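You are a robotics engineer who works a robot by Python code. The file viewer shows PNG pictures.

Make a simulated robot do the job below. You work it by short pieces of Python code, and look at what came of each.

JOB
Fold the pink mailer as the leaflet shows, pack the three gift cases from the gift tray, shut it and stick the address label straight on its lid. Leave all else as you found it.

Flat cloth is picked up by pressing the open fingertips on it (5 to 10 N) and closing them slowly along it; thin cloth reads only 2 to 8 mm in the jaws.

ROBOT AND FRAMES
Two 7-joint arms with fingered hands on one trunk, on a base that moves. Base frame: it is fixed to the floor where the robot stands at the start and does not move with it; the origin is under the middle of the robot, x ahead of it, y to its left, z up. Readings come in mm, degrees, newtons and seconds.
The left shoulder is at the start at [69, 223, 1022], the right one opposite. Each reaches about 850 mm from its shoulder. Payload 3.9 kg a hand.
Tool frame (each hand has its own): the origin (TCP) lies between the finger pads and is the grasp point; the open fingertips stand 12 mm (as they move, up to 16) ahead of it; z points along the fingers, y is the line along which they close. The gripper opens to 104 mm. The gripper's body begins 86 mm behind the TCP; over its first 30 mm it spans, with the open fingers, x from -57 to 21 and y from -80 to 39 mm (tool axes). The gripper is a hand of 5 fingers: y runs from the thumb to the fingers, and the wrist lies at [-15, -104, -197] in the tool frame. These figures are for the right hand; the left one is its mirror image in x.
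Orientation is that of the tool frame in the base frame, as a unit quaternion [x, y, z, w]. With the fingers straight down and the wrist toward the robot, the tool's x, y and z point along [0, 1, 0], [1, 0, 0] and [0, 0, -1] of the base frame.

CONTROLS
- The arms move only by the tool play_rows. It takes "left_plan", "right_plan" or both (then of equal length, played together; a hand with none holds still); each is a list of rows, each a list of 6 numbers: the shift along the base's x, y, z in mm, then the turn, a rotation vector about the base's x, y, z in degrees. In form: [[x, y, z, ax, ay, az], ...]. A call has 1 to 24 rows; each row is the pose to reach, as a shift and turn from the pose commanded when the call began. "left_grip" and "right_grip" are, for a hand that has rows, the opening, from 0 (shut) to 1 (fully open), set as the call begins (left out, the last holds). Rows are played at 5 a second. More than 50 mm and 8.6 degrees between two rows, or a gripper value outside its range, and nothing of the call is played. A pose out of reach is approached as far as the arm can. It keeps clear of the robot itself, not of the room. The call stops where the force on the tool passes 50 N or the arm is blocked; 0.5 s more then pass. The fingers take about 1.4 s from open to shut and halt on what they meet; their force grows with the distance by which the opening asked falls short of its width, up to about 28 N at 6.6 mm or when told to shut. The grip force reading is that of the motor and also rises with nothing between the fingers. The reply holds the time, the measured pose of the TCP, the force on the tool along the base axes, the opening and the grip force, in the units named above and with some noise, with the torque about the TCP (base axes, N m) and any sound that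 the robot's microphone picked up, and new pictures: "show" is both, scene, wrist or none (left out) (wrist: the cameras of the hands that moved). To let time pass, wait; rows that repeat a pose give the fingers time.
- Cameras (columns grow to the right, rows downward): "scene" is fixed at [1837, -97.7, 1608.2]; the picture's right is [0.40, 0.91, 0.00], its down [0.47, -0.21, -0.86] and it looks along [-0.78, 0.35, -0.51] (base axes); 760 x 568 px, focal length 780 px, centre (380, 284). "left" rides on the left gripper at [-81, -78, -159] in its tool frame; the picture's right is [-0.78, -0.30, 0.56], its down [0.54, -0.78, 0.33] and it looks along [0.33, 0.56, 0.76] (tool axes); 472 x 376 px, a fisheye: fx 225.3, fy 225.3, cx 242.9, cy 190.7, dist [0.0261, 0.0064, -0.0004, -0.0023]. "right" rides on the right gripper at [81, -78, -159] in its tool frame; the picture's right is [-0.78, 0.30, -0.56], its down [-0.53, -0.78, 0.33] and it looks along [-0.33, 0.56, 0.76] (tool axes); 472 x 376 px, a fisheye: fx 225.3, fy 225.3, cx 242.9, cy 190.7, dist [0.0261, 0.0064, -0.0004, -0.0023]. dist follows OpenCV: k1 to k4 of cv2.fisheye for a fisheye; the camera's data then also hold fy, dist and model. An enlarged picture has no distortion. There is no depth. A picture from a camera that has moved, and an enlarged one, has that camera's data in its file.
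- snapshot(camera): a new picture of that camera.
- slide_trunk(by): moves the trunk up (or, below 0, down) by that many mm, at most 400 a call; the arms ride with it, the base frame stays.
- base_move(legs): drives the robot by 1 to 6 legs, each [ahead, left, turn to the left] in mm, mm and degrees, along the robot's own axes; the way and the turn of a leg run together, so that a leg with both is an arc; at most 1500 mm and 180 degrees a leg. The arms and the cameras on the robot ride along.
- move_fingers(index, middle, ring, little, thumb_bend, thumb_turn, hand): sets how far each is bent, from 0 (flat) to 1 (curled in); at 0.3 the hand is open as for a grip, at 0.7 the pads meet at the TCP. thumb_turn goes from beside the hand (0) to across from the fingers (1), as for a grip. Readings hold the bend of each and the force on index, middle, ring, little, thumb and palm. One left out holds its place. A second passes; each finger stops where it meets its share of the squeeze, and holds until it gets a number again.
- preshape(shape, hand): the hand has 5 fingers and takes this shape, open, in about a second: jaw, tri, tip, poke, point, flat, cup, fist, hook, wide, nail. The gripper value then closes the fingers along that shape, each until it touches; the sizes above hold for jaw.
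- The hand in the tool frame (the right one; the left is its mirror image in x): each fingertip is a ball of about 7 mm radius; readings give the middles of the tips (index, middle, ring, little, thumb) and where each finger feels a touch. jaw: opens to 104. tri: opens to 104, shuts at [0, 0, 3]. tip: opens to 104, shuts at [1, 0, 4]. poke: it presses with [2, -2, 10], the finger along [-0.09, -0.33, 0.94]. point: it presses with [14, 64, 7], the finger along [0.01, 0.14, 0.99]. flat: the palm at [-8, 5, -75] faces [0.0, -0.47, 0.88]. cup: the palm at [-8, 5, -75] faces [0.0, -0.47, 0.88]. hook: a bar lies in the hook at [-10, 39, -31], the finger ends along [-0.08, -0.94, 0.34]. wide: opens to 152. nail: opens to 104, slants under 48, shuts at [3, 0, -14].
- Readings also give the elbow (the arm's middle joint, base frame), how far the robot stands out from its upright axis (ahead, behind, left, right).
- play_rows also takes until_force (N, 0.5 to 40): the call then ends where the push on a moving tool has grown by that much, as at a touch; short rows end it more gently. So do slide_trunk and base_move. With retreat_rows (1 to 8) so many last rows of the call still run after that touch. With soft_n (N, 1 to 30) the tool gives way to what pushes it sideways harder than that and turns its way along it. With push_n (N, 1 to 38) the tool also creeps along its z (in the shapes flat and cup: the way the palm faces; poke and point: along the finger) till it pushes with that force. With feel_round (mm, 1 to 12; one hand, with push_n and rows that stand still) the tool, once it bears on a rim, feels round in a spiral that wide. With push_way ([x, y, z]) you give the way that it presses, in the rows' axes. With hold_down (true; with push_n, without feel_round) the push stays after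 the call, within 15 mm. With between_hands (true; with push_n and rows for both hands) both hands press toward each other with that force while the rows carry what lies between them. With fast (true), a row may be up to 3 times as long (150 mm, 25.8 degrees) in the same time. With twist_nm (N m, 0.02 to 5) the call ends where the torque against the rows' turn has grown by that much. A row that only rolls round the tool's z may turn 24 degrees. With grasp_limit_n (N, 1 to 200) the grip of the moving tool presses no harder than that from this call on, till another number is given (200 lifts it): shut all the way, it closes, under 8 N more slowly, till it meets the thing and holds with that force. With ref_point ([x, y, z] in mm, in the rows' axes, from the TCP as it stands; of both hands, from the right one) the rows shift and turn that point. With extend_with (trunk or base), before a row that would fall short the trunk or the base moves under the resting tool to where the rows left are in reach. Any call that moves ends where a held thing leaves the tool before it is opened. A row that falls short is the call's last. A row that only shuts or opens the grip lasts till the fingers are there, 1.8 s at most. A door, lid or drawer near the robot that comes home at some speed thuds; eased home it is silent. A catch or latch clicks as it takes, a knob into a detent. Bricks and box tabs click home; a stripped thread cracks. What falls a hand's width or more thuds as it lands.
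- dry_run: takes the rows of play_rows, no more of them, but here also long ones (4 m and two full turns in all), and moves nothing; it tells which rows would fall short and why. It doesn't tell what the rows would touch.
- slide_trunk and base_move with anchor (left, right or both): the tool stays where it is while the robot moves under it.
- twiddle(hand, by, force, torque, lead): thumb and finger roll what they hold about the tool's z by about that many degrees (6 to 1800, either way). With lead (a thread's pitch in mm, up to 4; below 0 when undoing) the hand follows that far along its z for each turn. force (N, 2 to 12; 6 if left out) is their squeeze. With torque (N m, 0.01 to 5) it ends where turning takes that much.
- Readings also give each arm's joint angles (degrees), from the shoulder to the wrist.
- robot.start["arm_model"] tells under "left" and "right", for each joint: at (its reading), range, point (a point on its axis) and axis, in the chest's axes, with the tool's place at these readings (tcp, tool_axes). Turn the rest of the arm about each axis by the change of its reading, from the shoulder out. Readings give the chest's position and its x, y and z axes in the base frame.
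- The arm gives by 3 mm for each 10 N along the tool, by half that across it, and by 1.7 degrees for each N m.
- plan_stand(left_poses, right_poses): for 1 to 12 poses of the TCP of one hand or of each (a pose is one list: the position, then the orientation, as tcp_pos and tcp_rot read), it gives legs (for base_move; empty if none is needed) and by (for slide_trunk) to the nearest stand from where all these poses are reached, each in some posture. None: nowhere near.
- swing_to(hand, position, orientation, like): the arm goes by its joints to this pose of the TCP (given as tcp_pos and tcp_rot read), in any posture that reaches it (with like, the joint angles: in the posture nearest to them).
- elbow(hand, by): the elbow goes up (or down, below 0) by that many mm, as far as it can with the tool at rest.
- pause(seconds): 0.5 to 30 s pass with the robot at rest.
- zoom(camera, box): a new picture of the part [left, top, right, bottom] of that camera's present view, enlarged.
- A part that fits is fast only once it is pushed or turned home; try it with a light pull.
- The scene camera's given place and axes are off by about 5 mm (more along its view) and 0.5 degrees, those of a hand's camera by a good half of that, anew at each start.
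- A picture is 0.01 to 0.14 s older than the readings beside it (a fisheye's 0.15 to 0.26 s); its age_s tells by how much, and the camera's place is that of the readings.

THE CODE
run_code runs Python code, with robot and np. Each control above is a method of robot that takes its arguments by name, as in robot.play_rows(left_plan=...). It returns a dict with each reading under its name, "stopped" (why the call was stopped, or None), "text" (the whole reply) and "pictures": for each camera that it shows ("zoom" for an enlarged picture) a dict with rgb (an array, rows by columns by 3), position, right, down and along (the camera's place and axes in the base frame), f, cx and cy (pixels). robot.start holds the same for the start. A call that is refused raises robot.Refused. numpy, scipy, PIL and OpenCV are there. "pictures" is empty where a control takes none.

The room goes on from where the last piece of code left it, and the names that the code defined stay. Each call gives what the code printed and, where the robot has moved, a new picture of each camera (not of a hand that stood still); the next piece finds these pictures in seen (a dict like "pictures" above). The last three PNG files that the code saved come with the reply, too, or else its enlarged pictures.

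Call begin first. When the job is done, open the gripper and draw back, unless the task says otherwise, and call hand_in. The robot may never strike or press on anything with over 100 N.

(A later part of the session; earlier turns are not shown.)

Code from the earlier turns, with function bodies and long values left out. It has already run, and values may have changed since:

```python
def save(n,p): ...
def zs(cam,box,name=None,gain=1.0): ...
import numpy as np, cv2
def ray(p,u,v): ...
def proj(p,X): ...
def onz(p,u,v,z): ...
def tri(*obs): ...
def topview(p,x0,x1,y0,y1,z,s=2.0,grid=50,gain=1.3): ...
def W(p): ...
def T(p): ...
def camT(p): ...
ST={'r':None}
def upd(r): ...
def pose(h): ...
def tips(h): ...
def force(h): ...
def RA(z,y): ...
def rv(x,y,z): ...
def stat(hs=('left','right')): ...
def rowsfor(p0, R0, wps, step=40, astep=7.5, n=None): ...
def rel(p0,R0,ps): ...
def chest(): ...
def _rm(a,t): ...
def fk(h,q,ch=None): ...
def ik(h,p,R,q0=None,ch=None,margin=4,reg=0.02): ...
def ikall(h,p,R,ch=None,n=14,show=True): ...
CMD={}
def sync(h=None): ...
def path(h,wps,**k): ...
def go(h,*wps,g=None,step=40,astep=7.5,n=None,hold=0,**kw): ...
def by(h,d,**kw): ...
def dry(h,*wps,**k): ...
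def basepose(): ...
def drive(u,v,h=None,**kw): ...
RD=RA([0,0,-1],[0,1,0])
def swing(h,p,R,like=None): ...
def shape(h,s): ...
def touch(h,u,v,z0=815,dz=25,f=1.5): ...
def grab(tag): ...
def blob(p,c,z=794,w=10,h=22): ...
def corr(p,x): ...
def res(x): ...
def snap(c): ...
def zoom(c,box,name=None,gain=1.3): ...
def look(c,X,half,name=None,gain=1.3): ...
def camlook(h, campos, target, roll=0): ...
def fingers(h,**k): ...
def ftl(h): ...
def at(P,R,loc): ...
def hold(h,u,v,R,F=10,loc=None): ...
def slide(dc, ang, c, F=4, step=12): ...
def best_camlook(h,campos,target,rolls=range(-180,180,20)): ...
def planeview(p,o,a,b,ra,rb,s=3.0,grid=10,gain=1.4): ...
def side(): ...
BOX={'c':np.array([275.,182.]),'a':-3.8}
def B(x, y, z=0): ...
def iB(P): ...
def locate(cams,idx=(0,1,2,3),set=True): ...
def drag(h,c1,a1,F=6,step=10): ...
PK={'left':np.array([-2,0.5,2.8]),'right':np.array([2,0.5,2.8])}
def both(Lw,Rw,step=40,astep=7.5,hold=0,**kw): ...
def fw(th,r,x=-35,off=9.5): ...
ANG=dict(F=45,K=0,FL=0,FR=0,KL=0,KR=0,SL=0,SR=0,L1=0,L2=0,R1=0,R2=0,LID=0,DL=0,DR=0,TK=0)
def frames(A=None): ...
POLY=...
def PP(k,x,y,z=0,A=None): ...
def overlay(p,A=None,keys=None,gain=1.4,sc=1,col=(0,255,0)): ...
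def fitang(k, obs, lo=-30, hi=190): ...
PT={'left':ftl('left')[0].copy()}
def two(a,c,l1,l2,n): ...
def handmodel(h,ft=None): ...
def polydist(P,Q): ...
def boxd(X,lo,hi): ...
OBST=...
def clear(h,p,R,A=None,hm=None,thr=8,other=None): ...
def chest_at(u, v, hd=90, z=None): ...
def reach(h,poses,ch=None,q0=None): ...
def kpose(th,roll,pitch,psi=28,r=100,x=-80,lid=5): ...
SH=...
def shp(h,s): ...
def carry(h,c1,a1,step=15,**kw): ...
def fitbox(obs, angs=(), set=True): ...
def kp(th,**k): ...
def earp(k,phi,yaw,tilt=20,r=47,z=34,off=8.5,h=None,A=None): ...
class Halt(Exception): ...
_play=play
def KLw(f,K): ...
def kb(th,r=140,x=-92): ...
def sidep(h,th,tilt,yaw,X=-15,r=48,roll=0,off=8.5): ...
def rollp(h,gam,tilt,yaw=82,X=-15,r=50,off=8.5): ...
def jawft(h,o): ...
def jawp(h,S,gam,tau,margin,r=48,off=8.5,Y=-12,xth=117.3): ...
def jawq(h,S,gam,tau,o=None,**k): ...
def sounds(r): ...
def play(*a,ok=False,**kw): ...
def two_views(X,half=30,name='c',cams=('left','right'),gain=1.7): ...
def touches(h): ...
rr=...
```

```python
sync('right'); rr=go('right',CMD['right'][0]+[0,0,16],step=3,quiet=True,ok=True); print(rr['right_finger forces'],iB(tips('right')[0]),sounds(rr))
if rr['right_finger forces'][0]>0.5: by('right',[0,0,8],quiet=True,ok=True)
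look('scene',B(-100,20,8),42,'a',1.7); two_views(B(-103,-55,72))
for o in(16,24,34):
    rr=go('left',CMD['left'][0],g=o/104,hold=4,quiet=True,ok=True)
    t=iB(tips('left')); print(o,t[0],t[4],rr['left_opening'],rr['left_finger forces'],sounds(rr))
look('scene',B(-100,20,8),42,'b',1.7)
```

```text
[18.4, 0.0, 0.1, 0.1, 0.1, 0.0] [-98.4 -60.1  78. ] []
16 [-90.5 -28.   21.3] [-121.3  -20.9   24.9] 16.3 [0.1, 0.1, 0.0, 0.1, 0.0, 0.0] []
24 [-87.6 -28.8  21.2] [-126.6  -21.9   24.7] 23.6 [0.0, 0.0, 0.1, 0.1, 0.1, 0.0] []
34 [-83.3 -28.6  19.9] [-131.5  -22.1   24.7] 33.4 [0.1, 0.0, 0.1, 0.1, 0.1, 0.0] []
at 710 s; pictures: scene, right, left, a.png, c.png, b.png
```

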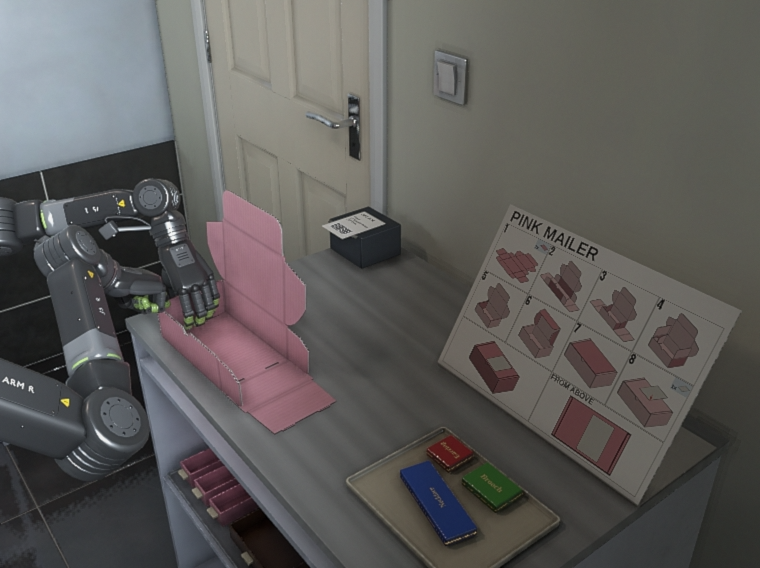

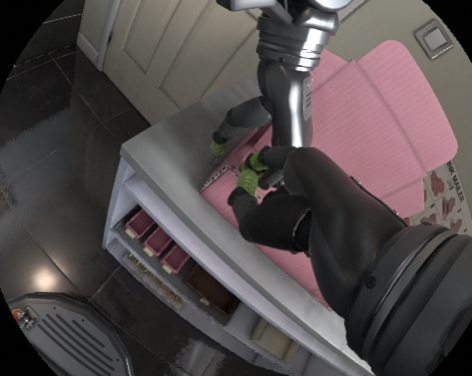

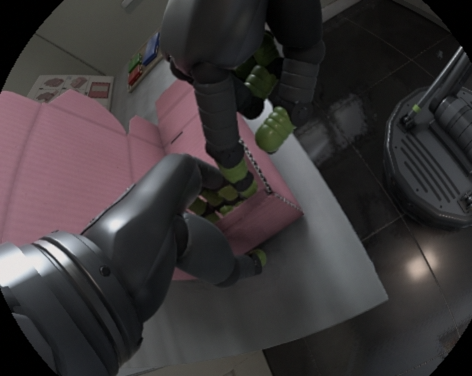

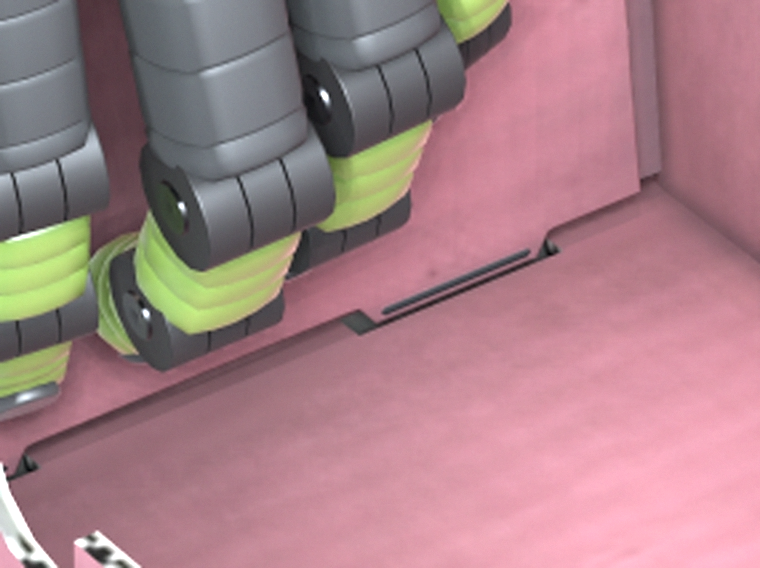

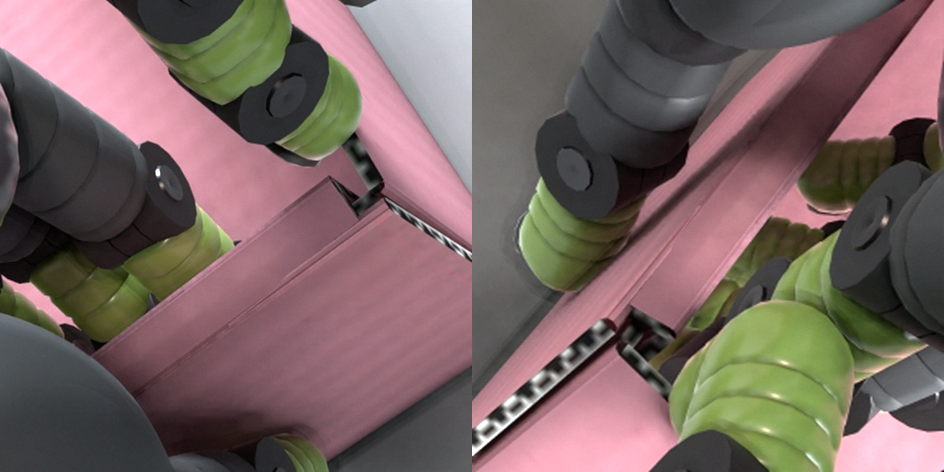

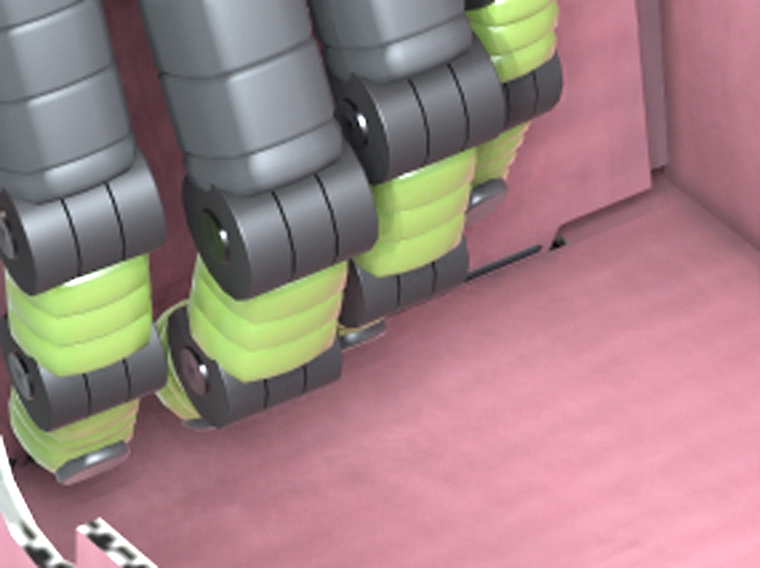

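```python
import inspect
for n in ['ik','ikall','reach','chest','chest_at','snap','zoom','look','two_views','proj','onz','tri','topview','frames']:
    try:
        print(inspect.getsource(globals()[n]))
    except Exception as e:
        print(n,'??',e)
print(POLY); print(OBST); print(PT,PK,SH.keys())
p=snap('scene'); save('s',p)
```

```text
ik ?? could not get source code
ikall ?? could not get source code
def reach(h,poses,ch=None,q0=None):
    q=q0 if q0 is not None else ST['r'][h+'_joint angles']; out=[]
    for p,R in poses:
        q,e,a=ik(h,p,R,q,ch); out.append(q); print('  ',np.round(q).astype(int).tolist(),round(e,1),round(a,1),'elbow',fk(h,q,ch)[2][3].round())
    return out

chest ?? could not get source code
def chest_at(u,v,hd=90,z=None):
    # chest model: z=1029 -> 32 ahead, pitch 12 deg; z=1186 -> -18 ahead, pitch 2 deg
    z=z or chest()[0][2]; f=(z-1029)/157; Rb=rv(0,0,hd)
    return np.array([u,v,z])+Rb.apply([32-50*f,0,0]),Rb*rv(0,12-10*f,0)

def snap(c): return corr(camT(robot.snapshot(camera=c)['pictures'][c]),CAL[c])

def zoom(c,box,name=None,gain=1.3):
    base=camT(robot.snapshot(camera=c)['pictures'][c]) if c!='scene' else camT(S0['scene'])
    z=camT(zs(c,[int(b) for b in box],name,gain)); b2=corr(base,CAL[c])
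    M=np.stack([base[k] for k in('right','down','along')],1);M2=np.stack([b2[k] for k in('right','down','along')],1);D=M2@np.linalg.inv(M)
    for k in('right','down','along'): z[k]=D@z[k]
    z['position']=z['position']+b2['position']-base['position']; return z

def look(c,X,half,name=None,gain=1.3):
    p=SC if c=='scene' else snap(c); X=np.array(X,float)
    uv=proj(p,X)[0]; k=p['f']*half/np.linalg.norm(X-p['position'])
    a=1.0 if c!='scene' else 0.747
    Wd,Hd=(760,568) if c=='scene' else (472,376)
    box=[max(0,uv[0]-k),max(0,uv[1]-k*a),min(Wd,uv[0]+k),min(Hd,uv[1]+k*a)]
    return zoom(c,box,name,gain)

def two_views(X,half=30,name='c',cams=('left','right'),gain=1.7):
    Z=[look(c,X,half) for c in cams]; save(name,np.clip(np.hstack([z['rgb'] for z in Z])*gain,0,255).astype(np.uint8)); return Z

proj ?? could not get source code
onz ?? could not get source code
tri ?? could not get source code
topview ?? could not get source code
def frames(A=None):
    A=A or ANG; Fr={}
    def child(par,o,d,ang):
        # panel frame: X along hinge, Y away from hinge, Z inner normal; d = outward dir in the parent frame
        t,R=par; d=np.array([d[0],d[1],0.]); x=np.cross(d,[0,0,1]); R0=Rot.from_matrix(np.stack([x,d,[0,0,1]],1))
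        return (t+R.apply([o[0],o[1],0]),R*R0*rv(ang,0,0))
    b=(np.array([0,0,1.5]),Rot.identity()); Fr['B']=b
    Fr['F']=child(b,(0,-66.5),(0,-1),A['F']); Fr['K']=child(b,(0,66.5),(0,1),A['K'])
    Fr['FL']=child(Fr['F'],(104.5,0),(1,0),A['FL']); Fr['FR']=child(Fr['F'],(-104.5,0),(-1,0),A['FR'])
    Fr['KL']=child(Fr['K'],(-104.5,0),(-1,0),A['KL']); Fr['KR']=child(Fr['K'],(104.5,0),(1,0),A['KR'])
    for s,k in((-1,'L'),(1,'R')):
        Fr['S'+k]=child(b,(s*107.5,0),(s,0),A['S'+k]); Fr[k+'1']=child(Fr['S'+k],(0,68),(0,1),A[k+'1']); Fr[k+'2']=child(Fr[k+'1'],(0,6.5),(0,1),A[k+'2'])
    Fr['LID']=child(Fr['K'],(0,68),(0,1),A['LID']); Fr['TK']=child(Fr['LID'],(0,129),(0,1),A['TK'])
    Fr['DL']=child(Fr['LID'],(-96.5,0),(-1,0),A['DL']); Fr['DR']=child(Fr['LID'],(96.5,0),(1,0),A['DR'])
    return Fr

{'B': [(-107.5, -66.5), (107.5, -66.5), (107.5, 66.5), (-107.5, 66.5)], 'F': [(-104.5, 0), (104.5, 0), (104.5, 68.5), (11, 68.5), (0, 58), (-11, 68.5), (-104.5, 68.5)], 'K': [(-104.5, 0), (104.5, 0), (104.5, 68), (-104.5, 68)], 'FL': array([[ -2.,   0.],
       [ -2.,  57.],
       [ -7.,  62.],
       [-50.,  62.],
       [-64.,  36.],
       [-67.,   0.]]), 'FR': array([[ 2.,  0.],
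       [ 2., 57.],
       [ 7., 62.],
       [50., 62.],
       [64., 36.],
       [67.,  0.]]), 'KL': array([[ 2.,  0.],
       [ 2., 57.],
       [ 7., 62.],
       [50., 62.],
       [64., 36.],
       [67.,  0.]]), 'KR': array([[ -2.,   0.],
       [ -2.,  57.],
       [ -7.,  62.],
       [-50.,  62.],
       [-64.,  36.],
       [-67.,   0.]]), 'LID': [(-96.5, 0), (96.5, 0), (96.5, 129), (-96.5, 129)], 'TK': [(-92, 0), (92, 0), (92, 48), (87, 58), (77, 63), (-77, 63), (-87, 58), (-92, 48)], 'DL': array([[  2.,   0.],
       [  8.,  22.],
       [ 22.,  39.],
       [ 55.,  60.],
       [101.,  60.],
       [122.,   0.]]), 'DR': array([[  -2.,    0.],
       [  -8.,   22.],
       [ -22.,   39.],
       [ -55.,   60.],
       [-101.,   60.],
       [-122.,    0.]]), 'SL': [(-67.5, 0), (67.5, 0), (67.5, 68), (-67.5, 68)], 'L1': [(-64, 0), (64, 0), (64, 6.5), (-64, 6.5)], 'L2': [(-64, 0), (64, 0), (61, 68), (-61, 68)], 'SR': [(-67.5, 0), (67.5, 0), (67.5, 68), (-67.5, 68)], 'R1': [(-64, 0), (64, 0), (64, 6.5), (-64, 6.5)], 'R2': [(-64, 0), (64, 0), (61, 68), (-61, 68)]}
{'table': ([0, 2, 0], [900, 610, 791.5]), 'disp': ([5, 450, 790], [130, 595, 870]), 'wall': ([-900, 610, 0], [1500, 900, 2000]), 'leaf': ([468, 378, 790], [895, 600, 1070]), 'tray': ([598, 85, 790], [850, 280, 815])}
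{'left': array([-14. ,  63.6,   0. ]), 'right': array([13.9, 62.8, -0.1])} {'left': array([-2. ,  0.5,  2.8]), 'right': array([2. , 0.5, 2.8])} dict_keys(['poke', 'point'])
at 710 s; pictures: s.png
```

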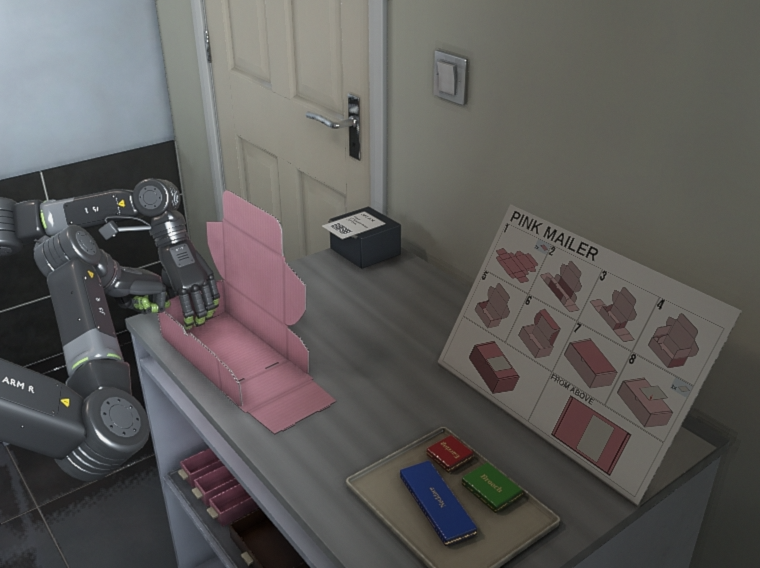

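```python
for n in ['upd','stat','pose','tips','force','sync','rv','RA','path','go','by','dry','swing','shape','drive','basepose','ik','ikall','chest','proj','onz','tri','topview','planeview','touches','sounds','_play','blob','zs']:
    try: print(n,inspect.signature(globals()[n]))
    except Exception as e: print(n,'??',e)
sync()
for h in('left','right'):
    p,R=pose(h); print(h,p.round(1),R.as_matrix().round(2).tolist()); print(tips(h).round(1)); print(ST['r'][h+'_joint angles'])
print(ST['r']['text'])
z=zoom('scene',[130,240,250,340],'z1',gain=1.6)
```

```text
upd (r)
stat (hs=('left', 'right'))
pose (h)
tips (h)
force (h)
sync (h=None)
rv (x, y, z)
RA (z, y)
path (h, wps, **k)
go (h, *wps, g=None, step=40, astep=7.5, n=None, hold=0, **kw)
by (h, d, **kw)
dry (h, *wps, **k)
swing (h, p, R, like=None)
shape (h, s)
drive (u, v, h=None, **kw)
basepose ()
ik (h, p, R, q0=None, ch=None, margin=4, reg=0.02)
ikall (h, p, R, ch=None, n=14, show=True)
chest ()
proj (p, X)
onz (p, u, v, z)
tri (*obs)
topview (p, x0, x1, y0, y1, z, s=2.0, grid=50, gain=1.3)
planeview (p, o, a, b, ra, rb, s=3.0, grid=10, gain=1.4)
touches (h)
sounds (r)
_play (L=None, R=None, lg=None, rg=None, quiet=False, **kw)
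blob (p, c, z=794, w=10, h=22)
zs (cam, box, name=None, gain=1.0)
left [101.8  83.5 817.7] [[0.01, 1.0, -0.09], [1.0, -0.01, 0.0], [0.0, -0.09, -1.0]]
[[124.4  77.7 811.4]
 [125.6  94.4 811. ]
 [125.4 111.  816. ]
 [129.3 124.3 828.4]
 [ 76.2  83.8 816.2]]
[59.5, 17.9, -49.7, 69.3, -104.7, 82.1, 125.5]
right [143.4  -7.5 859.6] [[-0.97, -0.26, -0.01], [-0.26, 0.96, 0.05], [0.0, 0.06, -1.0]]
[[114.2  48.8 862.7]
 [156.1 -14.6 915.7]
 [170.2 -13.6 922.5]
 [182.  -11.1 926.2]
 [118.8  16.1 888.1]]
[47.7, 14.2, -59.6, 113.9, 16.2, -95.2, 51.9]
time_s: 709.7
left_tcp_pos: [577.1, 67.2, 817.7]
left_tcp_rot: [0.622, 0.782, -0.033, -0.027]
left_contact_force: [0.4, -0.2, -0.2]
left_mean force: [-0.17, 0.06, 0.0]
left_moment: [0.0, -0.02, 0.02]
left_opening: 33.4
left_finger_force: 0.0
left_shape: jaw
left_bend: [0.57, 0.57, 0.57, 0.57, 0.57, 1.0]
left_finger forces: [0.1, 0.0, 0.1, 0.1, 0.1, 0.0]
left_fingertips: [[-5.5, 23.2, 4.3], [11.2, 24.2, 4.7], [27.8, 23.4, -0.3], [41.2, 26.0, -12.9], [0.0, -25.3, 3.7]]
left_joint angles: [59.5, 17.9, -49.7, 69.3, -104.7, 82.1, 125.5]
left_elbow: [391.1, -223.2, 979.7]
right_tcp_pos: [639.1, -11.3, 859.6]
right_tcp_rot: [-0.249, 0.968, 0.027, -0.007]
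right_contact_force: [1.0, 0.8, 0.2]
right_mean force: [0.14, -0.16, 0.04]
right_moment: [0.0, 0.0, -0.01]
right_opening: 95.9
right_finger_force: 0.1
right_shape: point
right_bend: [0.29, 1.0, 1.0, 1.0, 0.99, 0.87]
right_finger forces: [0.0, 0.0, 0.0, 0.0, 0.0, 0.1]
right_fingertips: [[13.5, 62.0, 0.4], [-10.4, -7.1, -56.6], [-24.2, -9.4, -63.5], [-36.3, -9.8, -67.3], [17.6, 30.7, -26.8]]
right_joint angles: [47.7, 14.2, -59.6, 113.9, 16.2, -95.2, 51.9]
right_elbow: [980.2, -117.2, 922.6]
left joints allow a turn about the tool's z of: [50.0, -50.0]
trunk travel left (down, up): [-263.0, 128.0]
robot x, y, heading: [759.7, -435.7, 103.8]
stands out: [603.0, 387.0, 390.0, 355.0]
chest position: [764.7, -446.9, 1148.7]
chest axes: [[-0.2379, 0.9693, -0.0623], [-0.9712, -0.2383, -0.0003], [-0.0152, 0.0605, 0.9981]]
at 710 s; pictures: z1.png
```

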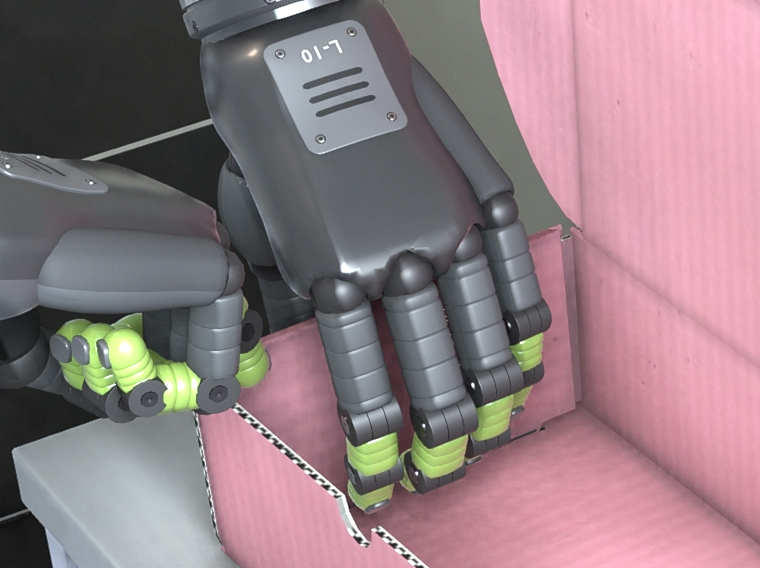

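```python
sync()
p,R=CMD['right']
go('right',(p+[3,-6,15],R),(p+[20,-50,30],R),(p+[120,-90,50],R),step=20)
print(tips('right').round())
z=zoom('scene',[130,240,250,340],'z1',gain=1.6)
```

```text
R p [260.6 -98.5 912. ] z [-0.01, 0.05, -1.0] y [-0.26, 0.96, 0.05] F [-0.7 -0.7  0.3] open 95.9 ff [0.0, 0.0, 0.0, 0.1, 0.0, 0.0] q [41, 33, -48, 144, 27, -107, 53]
   right joints allow a turn about the tool's z of: [10.0, -250.0]
[[ 231.  -42.  915.]
 [ 273. -106.  968.]
 [ 287. -105.  975.]
 [ 299. -102.  979.]
 [ 236.  -75.  940.]]
at 712 s; pictures: scene, right, z1.png
```

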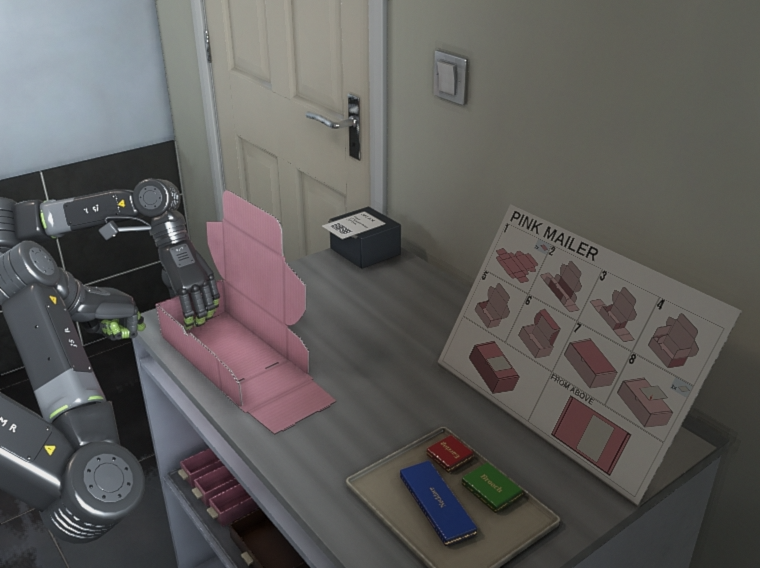

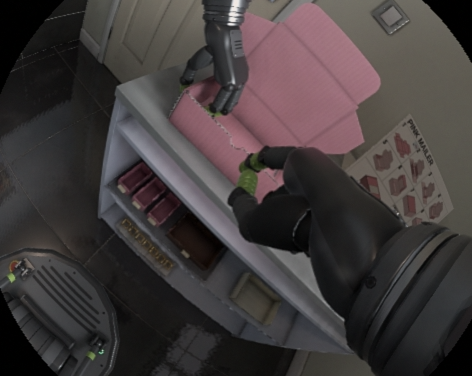

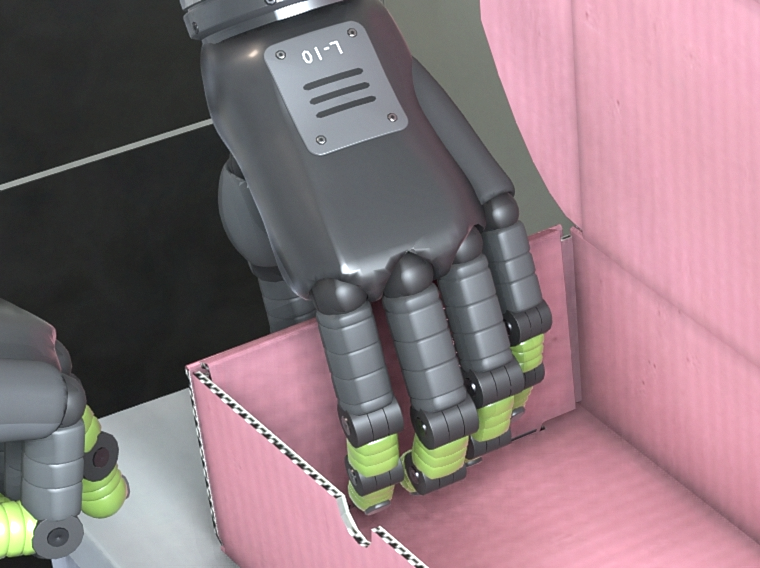

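```python
p,R=CMD['left']
print(clear('left',p+[0,0,90],R))
r=go('left',(p,R),g=0.55,hold=4,grasp_limit_n=200)
z=zoom('scene',[130,240,250,340],'z1',gain=1.6)
go('left',(p+[0,-5,40],R),(p+[-5,-25,95],R),step=15)
z=zoom('scene',[150,265,240,340],'z2',gain=1.7)
```

```text
{}
L p [101.9  85.4 818.5] z [-0.09, 0.0, -1.0] y [1.0, -0.01, -0.09] F [-0.1 -0.8 -0.4] open 56.7 ff [0.1, 0.0, 0.0, 0.0, 0.0, 0.0] q [60, 18, -50, 69, -105, 82, 125]
   left joints allow a turn about the tool's z of: [50.0, -50.0]
L p [ 98.2  57.5 913.2] z [-0.09, 0.01, -1.0] y [1.0, -0.01, -0.09] F [0.1 0.2 0.5] open 56.7 ff [0.1, 0.1, 0.0, 0.0, 0.0, 0.1] q [65, 22, -47, 82, -101, 91, 137]
   left joints allow a turn about the tool's z of: [310.0, -30.0]
at 716 s; pictures: scene, left, z1.png, z2.png
```

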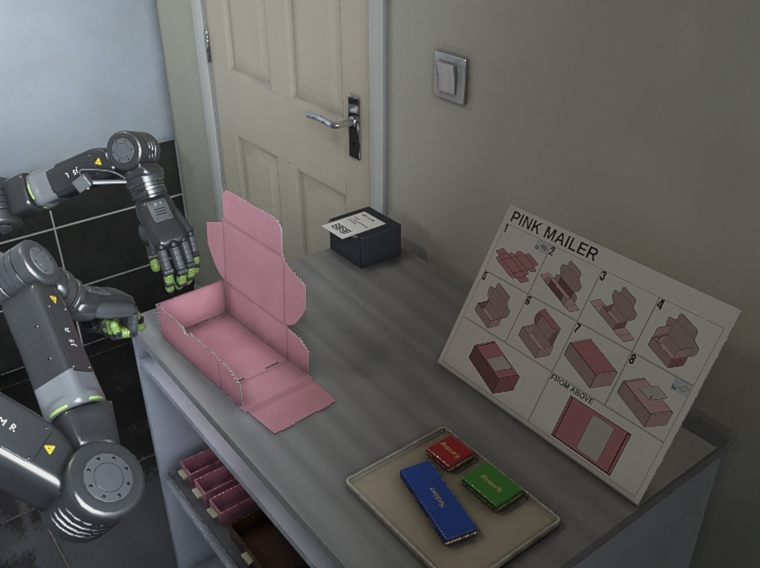

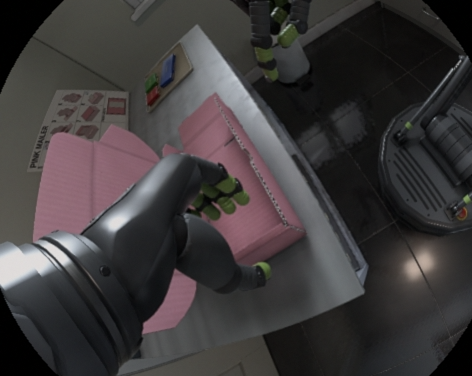

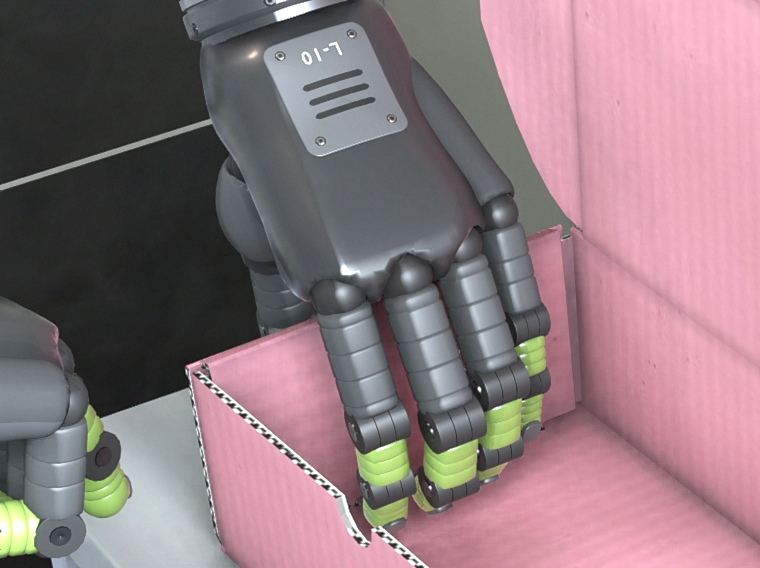

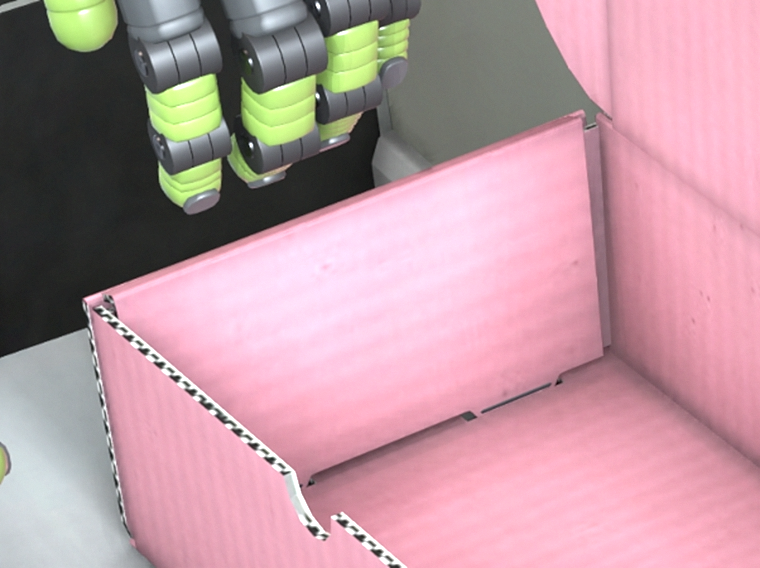

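```python
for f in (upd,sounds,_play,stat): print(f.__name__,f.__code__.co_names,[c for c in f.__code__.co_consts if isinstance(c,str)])
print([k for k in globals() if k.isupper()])
print(ST['r'].keys())
z=look('scene',B(-101,35,3),22,'z1',gain=1.7)
```

```text
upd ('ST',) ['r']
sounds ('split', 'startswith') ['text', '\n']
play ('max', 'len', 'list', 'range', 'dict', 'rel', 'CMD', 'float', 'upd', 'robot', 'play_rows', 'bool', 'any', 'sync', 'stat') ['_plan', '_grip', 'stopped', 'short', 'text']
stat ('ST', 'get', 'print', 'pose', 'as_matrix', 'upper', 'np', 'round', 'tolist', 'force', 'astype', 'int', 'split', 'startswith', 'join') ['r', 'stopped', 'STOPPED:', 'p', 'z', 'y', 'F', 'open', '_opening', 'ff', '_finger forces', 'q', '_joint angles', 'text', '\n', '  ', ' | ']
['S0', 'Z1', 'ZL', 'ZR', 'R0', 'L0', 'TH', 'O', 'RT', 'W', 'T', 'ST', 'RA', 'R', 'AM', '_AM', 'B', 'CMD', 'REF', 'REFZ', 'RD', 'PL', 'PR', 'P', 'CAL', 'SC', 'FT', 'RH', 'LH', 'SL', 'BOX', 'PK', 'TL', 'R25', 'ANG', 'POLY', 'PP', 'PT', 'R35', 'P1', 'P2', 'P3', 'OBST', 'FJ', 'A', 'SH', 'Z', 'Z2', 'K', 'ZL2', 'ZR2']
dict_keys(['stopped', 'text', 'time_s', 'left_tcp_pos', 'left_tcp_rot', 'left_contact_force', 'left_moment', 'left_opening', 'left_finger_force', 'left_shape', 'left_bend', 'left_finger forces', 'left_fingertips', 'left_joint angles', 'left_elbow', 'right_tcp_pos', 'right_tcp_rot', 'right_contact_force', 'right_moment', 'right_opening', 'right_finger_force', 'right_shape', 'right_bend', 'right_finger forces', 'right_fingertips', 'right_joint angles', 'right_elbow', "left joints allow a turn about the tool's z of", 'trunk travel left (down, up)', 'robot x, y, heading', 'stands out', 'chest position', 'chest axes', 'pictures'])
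at 716 s; pictures: z1.png
```

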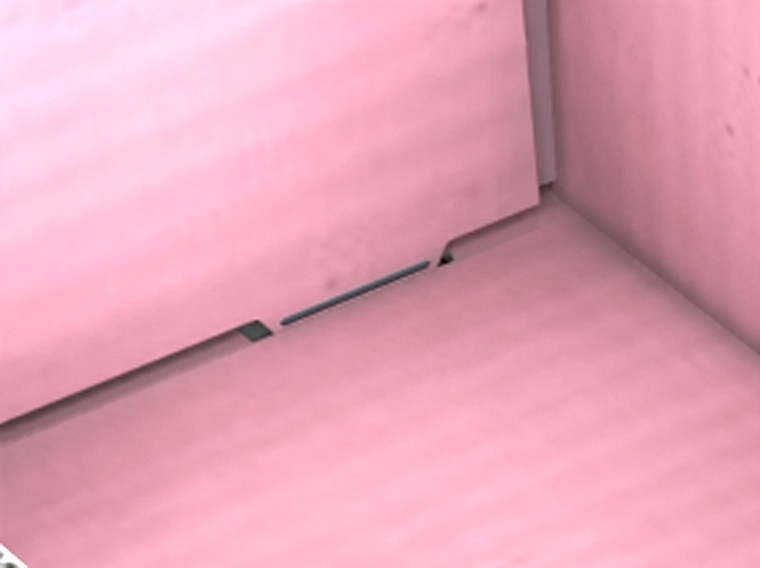

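```python
LOG=[]
KNOWN=set(ST['r'].keys())
def upd(r):
    ST['r']=r; LOG.append(r['text'])
    for l in r['text'].split('\n'):
        if any(w in l.lower() for w in('sound','click','thud','heard','crack')): print('!!!!',l)
    return r
print(_play.__globals__ is globals())
z=look('scene',B(101,10,3),55,'z1',gain=1.6)
z=look('scene',B(250,0,3),65,'z2',gain=1.6)
save('ov',overlay(snap('scene'),sc=2)[300:1000,200:800])
```

```text
True
at 716 s; pictures: z1.png, z2.png, ov.png
```

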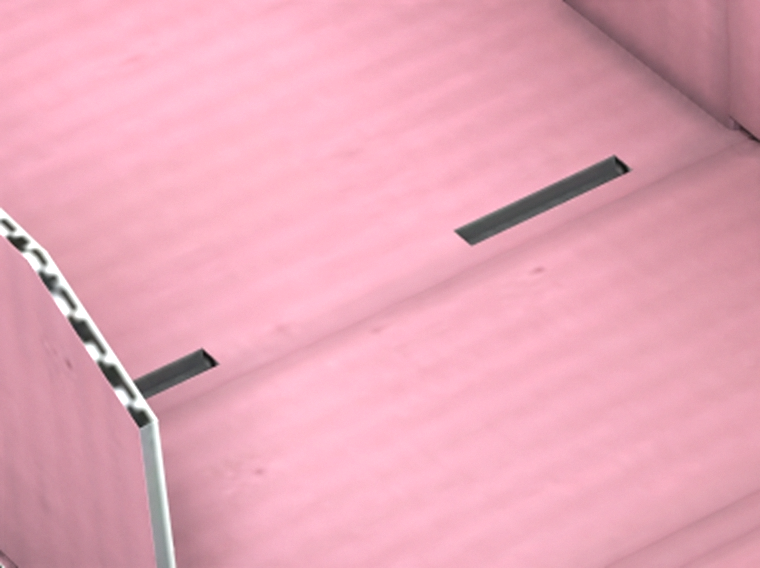

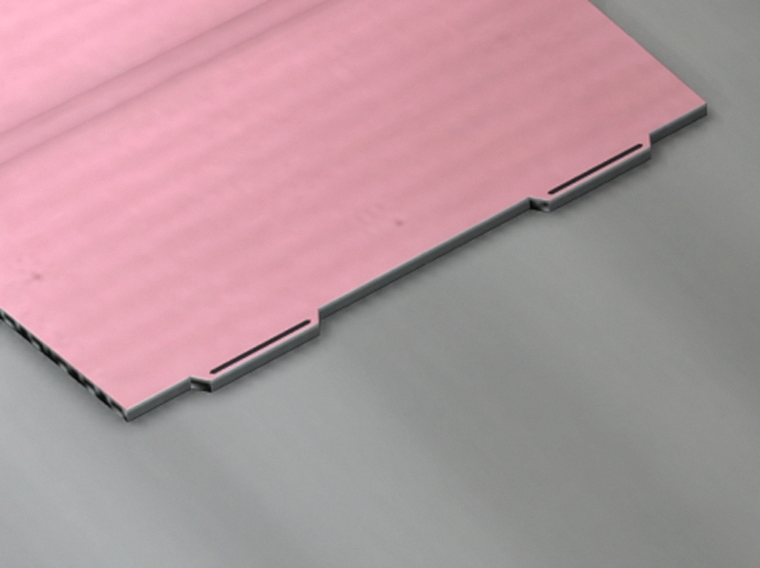

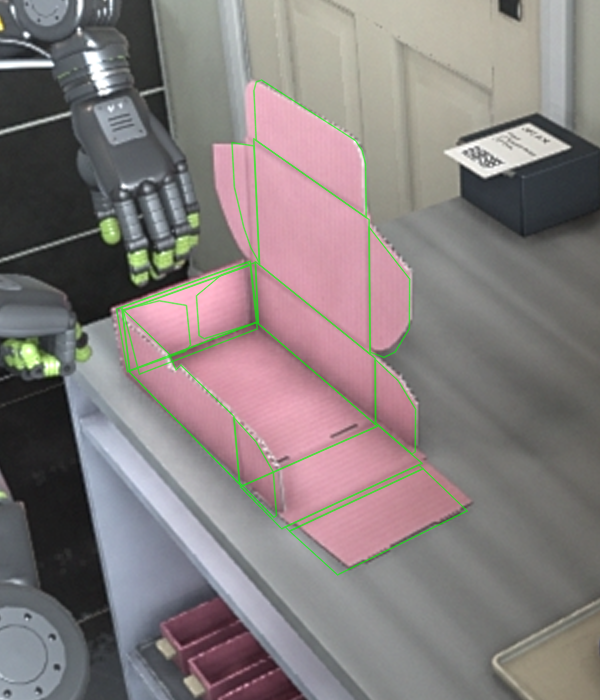

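```python
z1=look('scene',B(101,10,3),55); z2=look('scene',B(250,0,3),65)
fitbox([(z1,543,200,'B',101,35),(z2,128,411,'R2',61,68),(z2,706,104,'R2',-61,68)],set=False)
fitbox([(z1,543,200,'B',101,35),(z2,128,411,'R2',-61,68),(z2,706,104,'R2',61,68)],set=False)
z3=look('scene',B(-20,60,150),170,'z3')
save('ov',overlay(z3,gain=1.0))
```

```text
fit [203.9 107.4   2.9] res [-0.8 -0.3 -2.8  2.   3.9 -2.3]
fit [231.8  28.2  31.1] res [-236.2   87.5  596.4 -473.7 -276.6  259.6]
at 716 s; pictures: z3.png, ov.png
```

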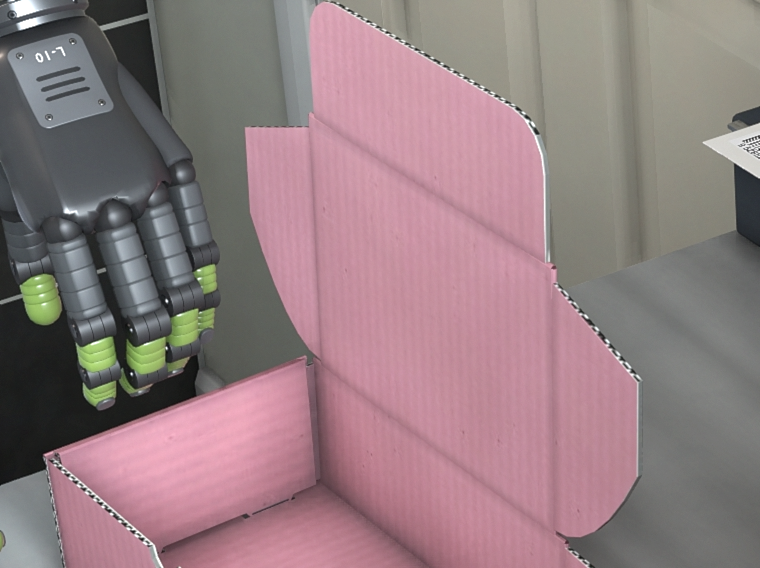

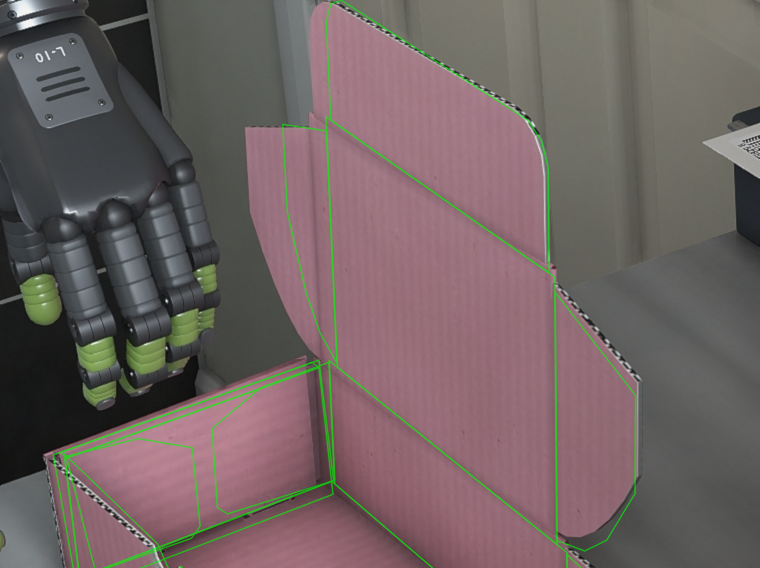

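```python
BOX['c']=np.array([203.9,107.4]);BOX['a']=2.9; ANG['DL']=0
sv=dict(BOX)
def holdL(x=-30,z=22): return (B(x,-66.5,z),rv(0,0,BOX['a'])*RD)
print('left now'); ikall('left',*holdL())
BOX['c']=np.array([215,125.]);BOX['a']=-40
print('left turned'); ikall('left',*holdL())
hmR=handmodel('right'); hmLj=handmodel('left',jawft('left',2)); oth=(hmLj,*holdL())
seq=[]
for phi,yaw in[(-15,45),(0,45),(45,60),(90,80),(135,92)]:
    w=earp('FR',phi,yaw); seq.append(w); print('FR',phi,clear('right',*w,A={'FR':phi},hm=hmR,other=oth))
for phi in[-15,0,45,90,132]:
    w=earp('KR',phi,85,25,z=27); seq.append(w); print('KR',phi,clear('right',*w,A={'KR':phi,'FR':90},hm=hmR,other=oth))
for th,t,y in [(-10,72,70),(0,72,70),(10,70,70),(20,66,70),(35,58,72),(50,50,74),(65,43,76),(80,38,78),(90,35,80)]:
    w,A=sidep('right',th,t,y,r=52); seq.append(w); print('S',th,clear('right',*w,A={**A,'FR':90,'KR':90},hm=hmR,other=oth))
reach('right',seq)
BOX.update(sv)
```

```text
left now
32 [76, 16, -94, 98, 35, -83, 91] elbow [-128.2 -119.  1049.9]
30 [92, 12, -114, 98, -134, 71, -75] elbow [-107.6 -100.7 1132.9]
28 [97, 10, -119, 98, 49, -67, 108] elbow [ -96.3  -99.1 1155.9]
20 [46, 8, -58, 98, 9, -95, 61] elbow [ -89.3 -194.4  914.5]
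20 [35, -1, -43, 98, -6, -95, 44] elbow [ -37.5 -242.1  874.2]
20 [35, -1, -43, 98, -6, -95, 44] elbow [ -37.5 -242.1  874.2]
left turned
45 [58, 22, -63, 87, 47, -63, 16] elbow [-163.8 -165.7  974.7]
43 [55, 20, -58, 87, 45, -66, 13] elbow [-156.3 -171.8  961.6]
33 [93, 23, -114, 87, -115, 34, -138] elbow [-168.1 -115.8 1135.8]
26 [39, 3, -28, 87, 26, -80, -8] elbow [ -68.  -218.5  891.1]
22 [99, 19, -125, 87, -113, 27, -132] elbow [-151.  -110.9 1168.5]
22 [99, 19, -125, 87, 67, -27, 48] elbow [-150.8 -110.8 1168.5]
FR -15 {'FR:idx': 0, 'FR:idxD': 0}
FR 0 {'FR:idx': 1, 'FR:idxD': 0}
FR 45 {'FR:idx': 2, 'FR:idxD': 1}
FR 90 {'FR:idx': 2, 'FR:idxD': 1}
FR 135 {'FR:idx': 2, 'FR:idxD': 1}
KR -15 {'KR:idx': -3, 'KR:idxD': -1}
KR 0 {'KR:idx': -1, 'KR:idxD': 1}
KR 45 {'KR:idx': 3, 'KR:idxD': 1}
KR 90 {'KR:idx': 4, 'KR:idxD': 1}
KR 132 {'KR:idx': 2, 'KR:idxD': 0, 'DR:ring': 6, 'DR:palm': 2}
S -10 {'R2:idx': -8, 'R2:idxD': -7}
S 0 {'R2:idx': -8, 'R2:idxD': -7}
S 10 {'R2:idx': -6, 'R2:idxD': -5}
S 20 {'R2:idx': -5, 'R2:idxD': -4}
S 35 {'R2:idx': -3, 'R2:idxD': -2}
S 50 {'R2:idx': -1, 'R2:idxD': 0}
S 65 {'R2:idx': 2, 'R2:idxD': 1}
S 80 {'R2:idx': 5, 'R2:idxD': 1}
S 90 {'R2:idx': 6, 'R2:idxD': 1}
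   [19, 45, -62, 139, -18, -79, 69] 0.0 0.0 elbow [ 607. -349.  913.]
   [19, 47, -61, 138, -17, -77, 70] 0.0 0.0 elbow [ 617. -349.  922.]
   [27, 61, -59, 131, -1, -49, 64] 0.0 0.0 elbow [ 666. -346.  990.]
   [52, 65, -78, 116, 31, -21, 37] 0.0 0.0 elbow [ 676. -303. 1044.]
   [63, 59, -87, 105, 77, -16, -10] 0.0 0.0 elbow [ 657. -261. 1051.]
   [35, 62, -51, 90, 117, -25, -60] 0.0 0.0 elbow [ 668. -323. 1008.]
   [34, 63, -52, 93, 117, -23, -59] 0.0 0.0 elbow [ 673. -330. 1013.]
   [37, 66, -58, 101, 107, -16, -47] 0.0 0.0 elbow [ 679. -332. 1025.]
   [38, 62, -59, 103, 85, -16, -26] 0.0 0.0 elbow [ 668. -318. 1010.]
   [41, 56, -59, 99, 80, -19, -22] 0.0 0.0 elbow [ 649. -294.  995.]
   [14, 47, -69, 71, 51, 72, -4] 0.0 0.0 elbow [ 616. -373.  915.]
   [13, 51, -69, 77, 53, 70, -6] 0.0 0.0 elbow [ 631. -379.  930.]
   [13, 56, -68, 85, 55, 66, -9] 0.0 0.0 elbow [ 649. -385.  950.]
   [12, 62, -67, 95, 60, 59, -13] 0.0 0.0 elbow [ 667. -390.  977.]
   [14, 70, -65, 107, 67, 46, -17] 0.0 0.0 elbow [ 690. -392. 1020.]
   [18, 75, -61, 117, 79, 31, -24] 0.0 0.0 elbow [ 700. -390. 1051.]
   [26, 77, -61, 122, 101, 18, -40] 0.0 0.0 elbow [ 703. -380. 1063.]
   [51, 75, -80, 123, 136, 14, -68] 0.0 0.0 elbow [ 700. -346. 1079.]
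   [69, 72, -95, 122, 153, 13, -81] 0.0 0.0 elbow [ 694. -316. 1094.]
at 716 s; pictures: none, as the robot has not moved
```

```python
sync()
p,R=CMD['right']; go('right',(np.array([450,-100,950.]),rv(0,0,15)*rv(15,0,0)*RD))
p,R=CMD['left']; go('left',(p+[-20,-30,30],R),(np.array([20,-90,960.]),R))
ikall('left',np.array([20,-70,960.]),rv(0,0,-25)*RD)
```

```text
R p [261.  -98.5 912.1] z [-0.01, 0.05, -1.0] y [-0.26, 0.96, 0.05] F [ 0.6 -0.6 -0.2] open 95.9 ff [0.1, 0.1, 0.1, 0.0, 0.0, 0.0] q [41, 33, -48, 144, 28, -107, 53]
   right hand out of reach, approached as far as the arm can: row 1 (row 1: joint 4 at its end (1 is at the shoulder); short by 38.0 mm and 2.0 degrees) | right joints allow a turn about the tool's z of: [10.0, -250.0]
Traceback (most recent call last):
  File "code113", line 2, in <module>
    p,R=CMD['right']; go('right',(np.array([450,-100,950.]),rv(0,0,15)*rv(15,0,0)*RD))
                      ~~^^^^^^^^^^^^^^^^^^^^^^^^^^^^^^^^^^^^^^^^^^^^^^^^^^^^^^^^^^^^^^
  File "code95", line 3, in play
    if not ok and ((r['stopped'] and not any(k in kw for k in('until_force','twist_nm'))) or 'short by' in r['text']): raise Halt(r['stopped'] or 'short')
                                                                                                                       ^^^^^^^^^^^^^^^^^^^^^^^^^^^^^^^^^^^
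Halt: short
at 717 s; pictures: scene
```

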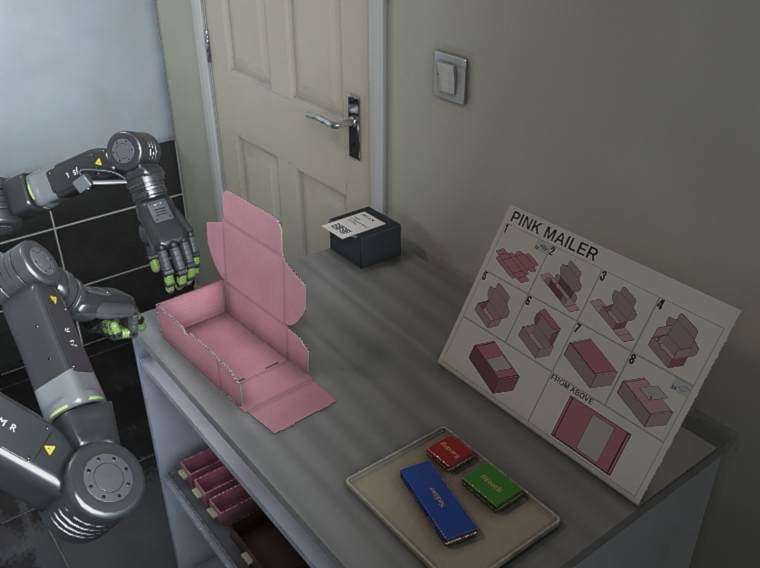

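```python
sync()
p,R=CMD['right']
W1=[(np.array([300,-55,912.]),rv(0,0,18)*rv(5,0,0)*RD),(np.array([400,-15,915.]),rv(0,0,30)*rv(12,0,0)*RD),(np.array([520,-10,915.]),rv(0,0,35)*rv(20,0,0)*RD)]
reach('right',W1)
go('right',*W1)
p,R=CMD['left']; go('left',(p+[-20,-30,30],R),(np.array([20,-70,950.]),R))
ikall('left',np.array([20,-50,950.]),rv(0,0,-25)*RD)
```

```text
[39, 42, -40, 138, 34, -93, 44] 0.0 0.0 elbow [ 597. -263.  950.]
   [25, 65, -23, 128, 58, -57, 18] 0.0 0.0 elbow [ 681. -352. 1016.]
   [-2, 55, 17, 113, 84, -59, -27] 0.0 0.0 elbow [ 661. -421.  963.]
R p [523.7  -8.9 912.6] z [-0.19, 0.28, -0.94] y [-0.53, 0.77, 0.34] F [-0.2 -1.1 -0.4] open 95.9 ff [0.0, 0.0, 0.1, 0.1, 0.1, 0.0] q [13, 95, -30, 113, 127, -17, -46]
   right joints allow a turn about the tool's z of: [0.0, -170.0]
L p [ 19.4 -66.9 949.8] z [-0.09, 0.0, -1.0] y [1.0, -0.01, -0.09] F [0.1 0.6 0.9] open 56.7 ff [0.1, 0.1, 0.1, 0.0, 0.0, 0.1] q [55, 42, -37, 115, -90, 95, 150]
   left joints allow a turn about the tool's z of: [330.0, -20.0]
11 [114, 56, -114, 133, 61, -56, 63] elbow [-317.  -236.7 1211.7]
11 [105, 57, -103, 133, -119, 62, -120] elbow [-322.7 -236.4 1180.7]
11 [52, 46, -41, 133, 53, -92, 40] elbow [-283.7 -238.4 1001.1]
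11 [66, 54, -58, 133, 57, -82, 47] elbow [-310.9 -236.7 1060.2]
11 [71, 55, -64, 133, -122, 79, -131] elbow [-316.  -236.6 1077.6]
11 [52, 46, -42, 133, -127, 92, -140] elbow [-284.5 -238.5 1002.1]
at 722 s; pictures: scene, right, left
```

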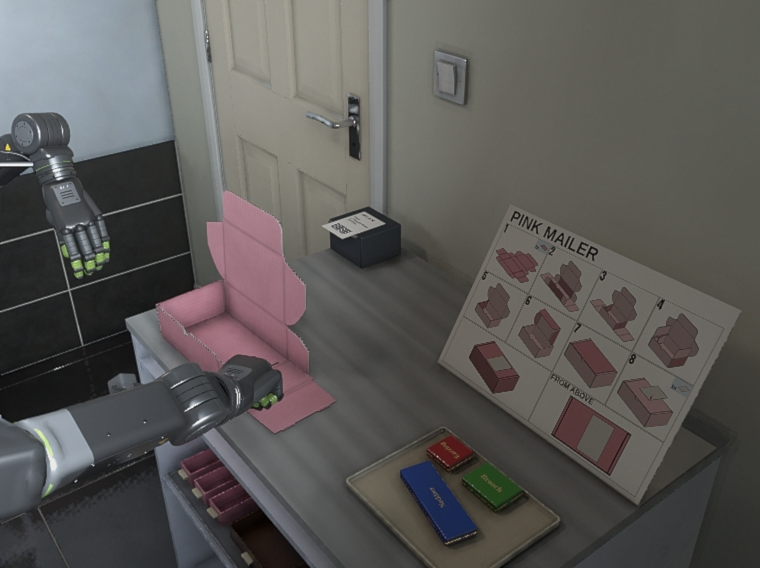

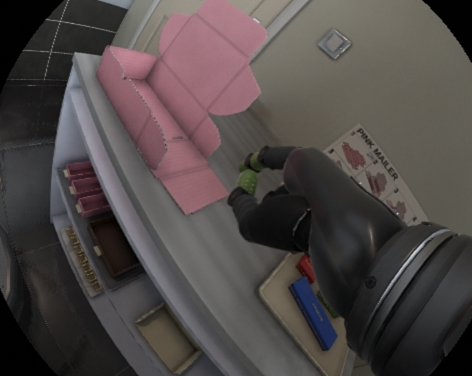

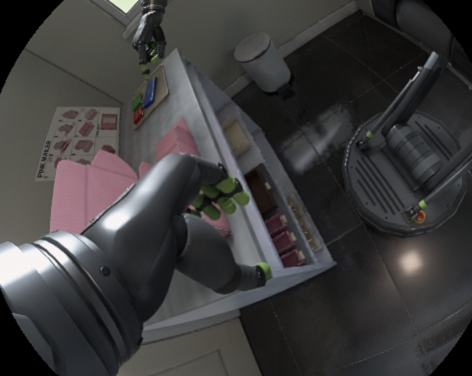

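```python
try:
    swing('left',np.array([10,-60,960.]),rv(0,0,-25)*RD,like=[66,54,-58,133,57,-82,47])
except robot.Refused as e: print('refused',e)
stat()
```

```text
L p [  9.3 -59.8 959.9] z [-0.0, 0.0, -1.0] y [0.43, 0.9, -0.0] F [ 1.1  0.2 -0.3] open 56.7 ff [0.1, 0.0, 0.0, 0.0, 0.1, 0.0] q [66, 56, -56, 136, 59, -83, 47]
L p [  9.3 -59.8 959.9] z [-0.0, 0.0, -1.0] y [0.43, 0.9, -0.0] F [ 1.1  0.2 -0.3] open 56.7 ff [0.1, 0.0, 0.0, 0.0, 0.1, 0.0] q [66, 56, -56, 136, 59, -83, 47]
R p [523.3 -10.8 913.5] z [-0.2, 0.28, -0.94] y [-0.53, 0.77, 0.34] F [0.3 0.9 0.6] open 95.9 ff [0.0, 0.0, 0.0, 0.0, 0.0, 0.0] q [13, 95, -29, 112, 127, -17, -46]
at 726 s; pictures: scene, left
```

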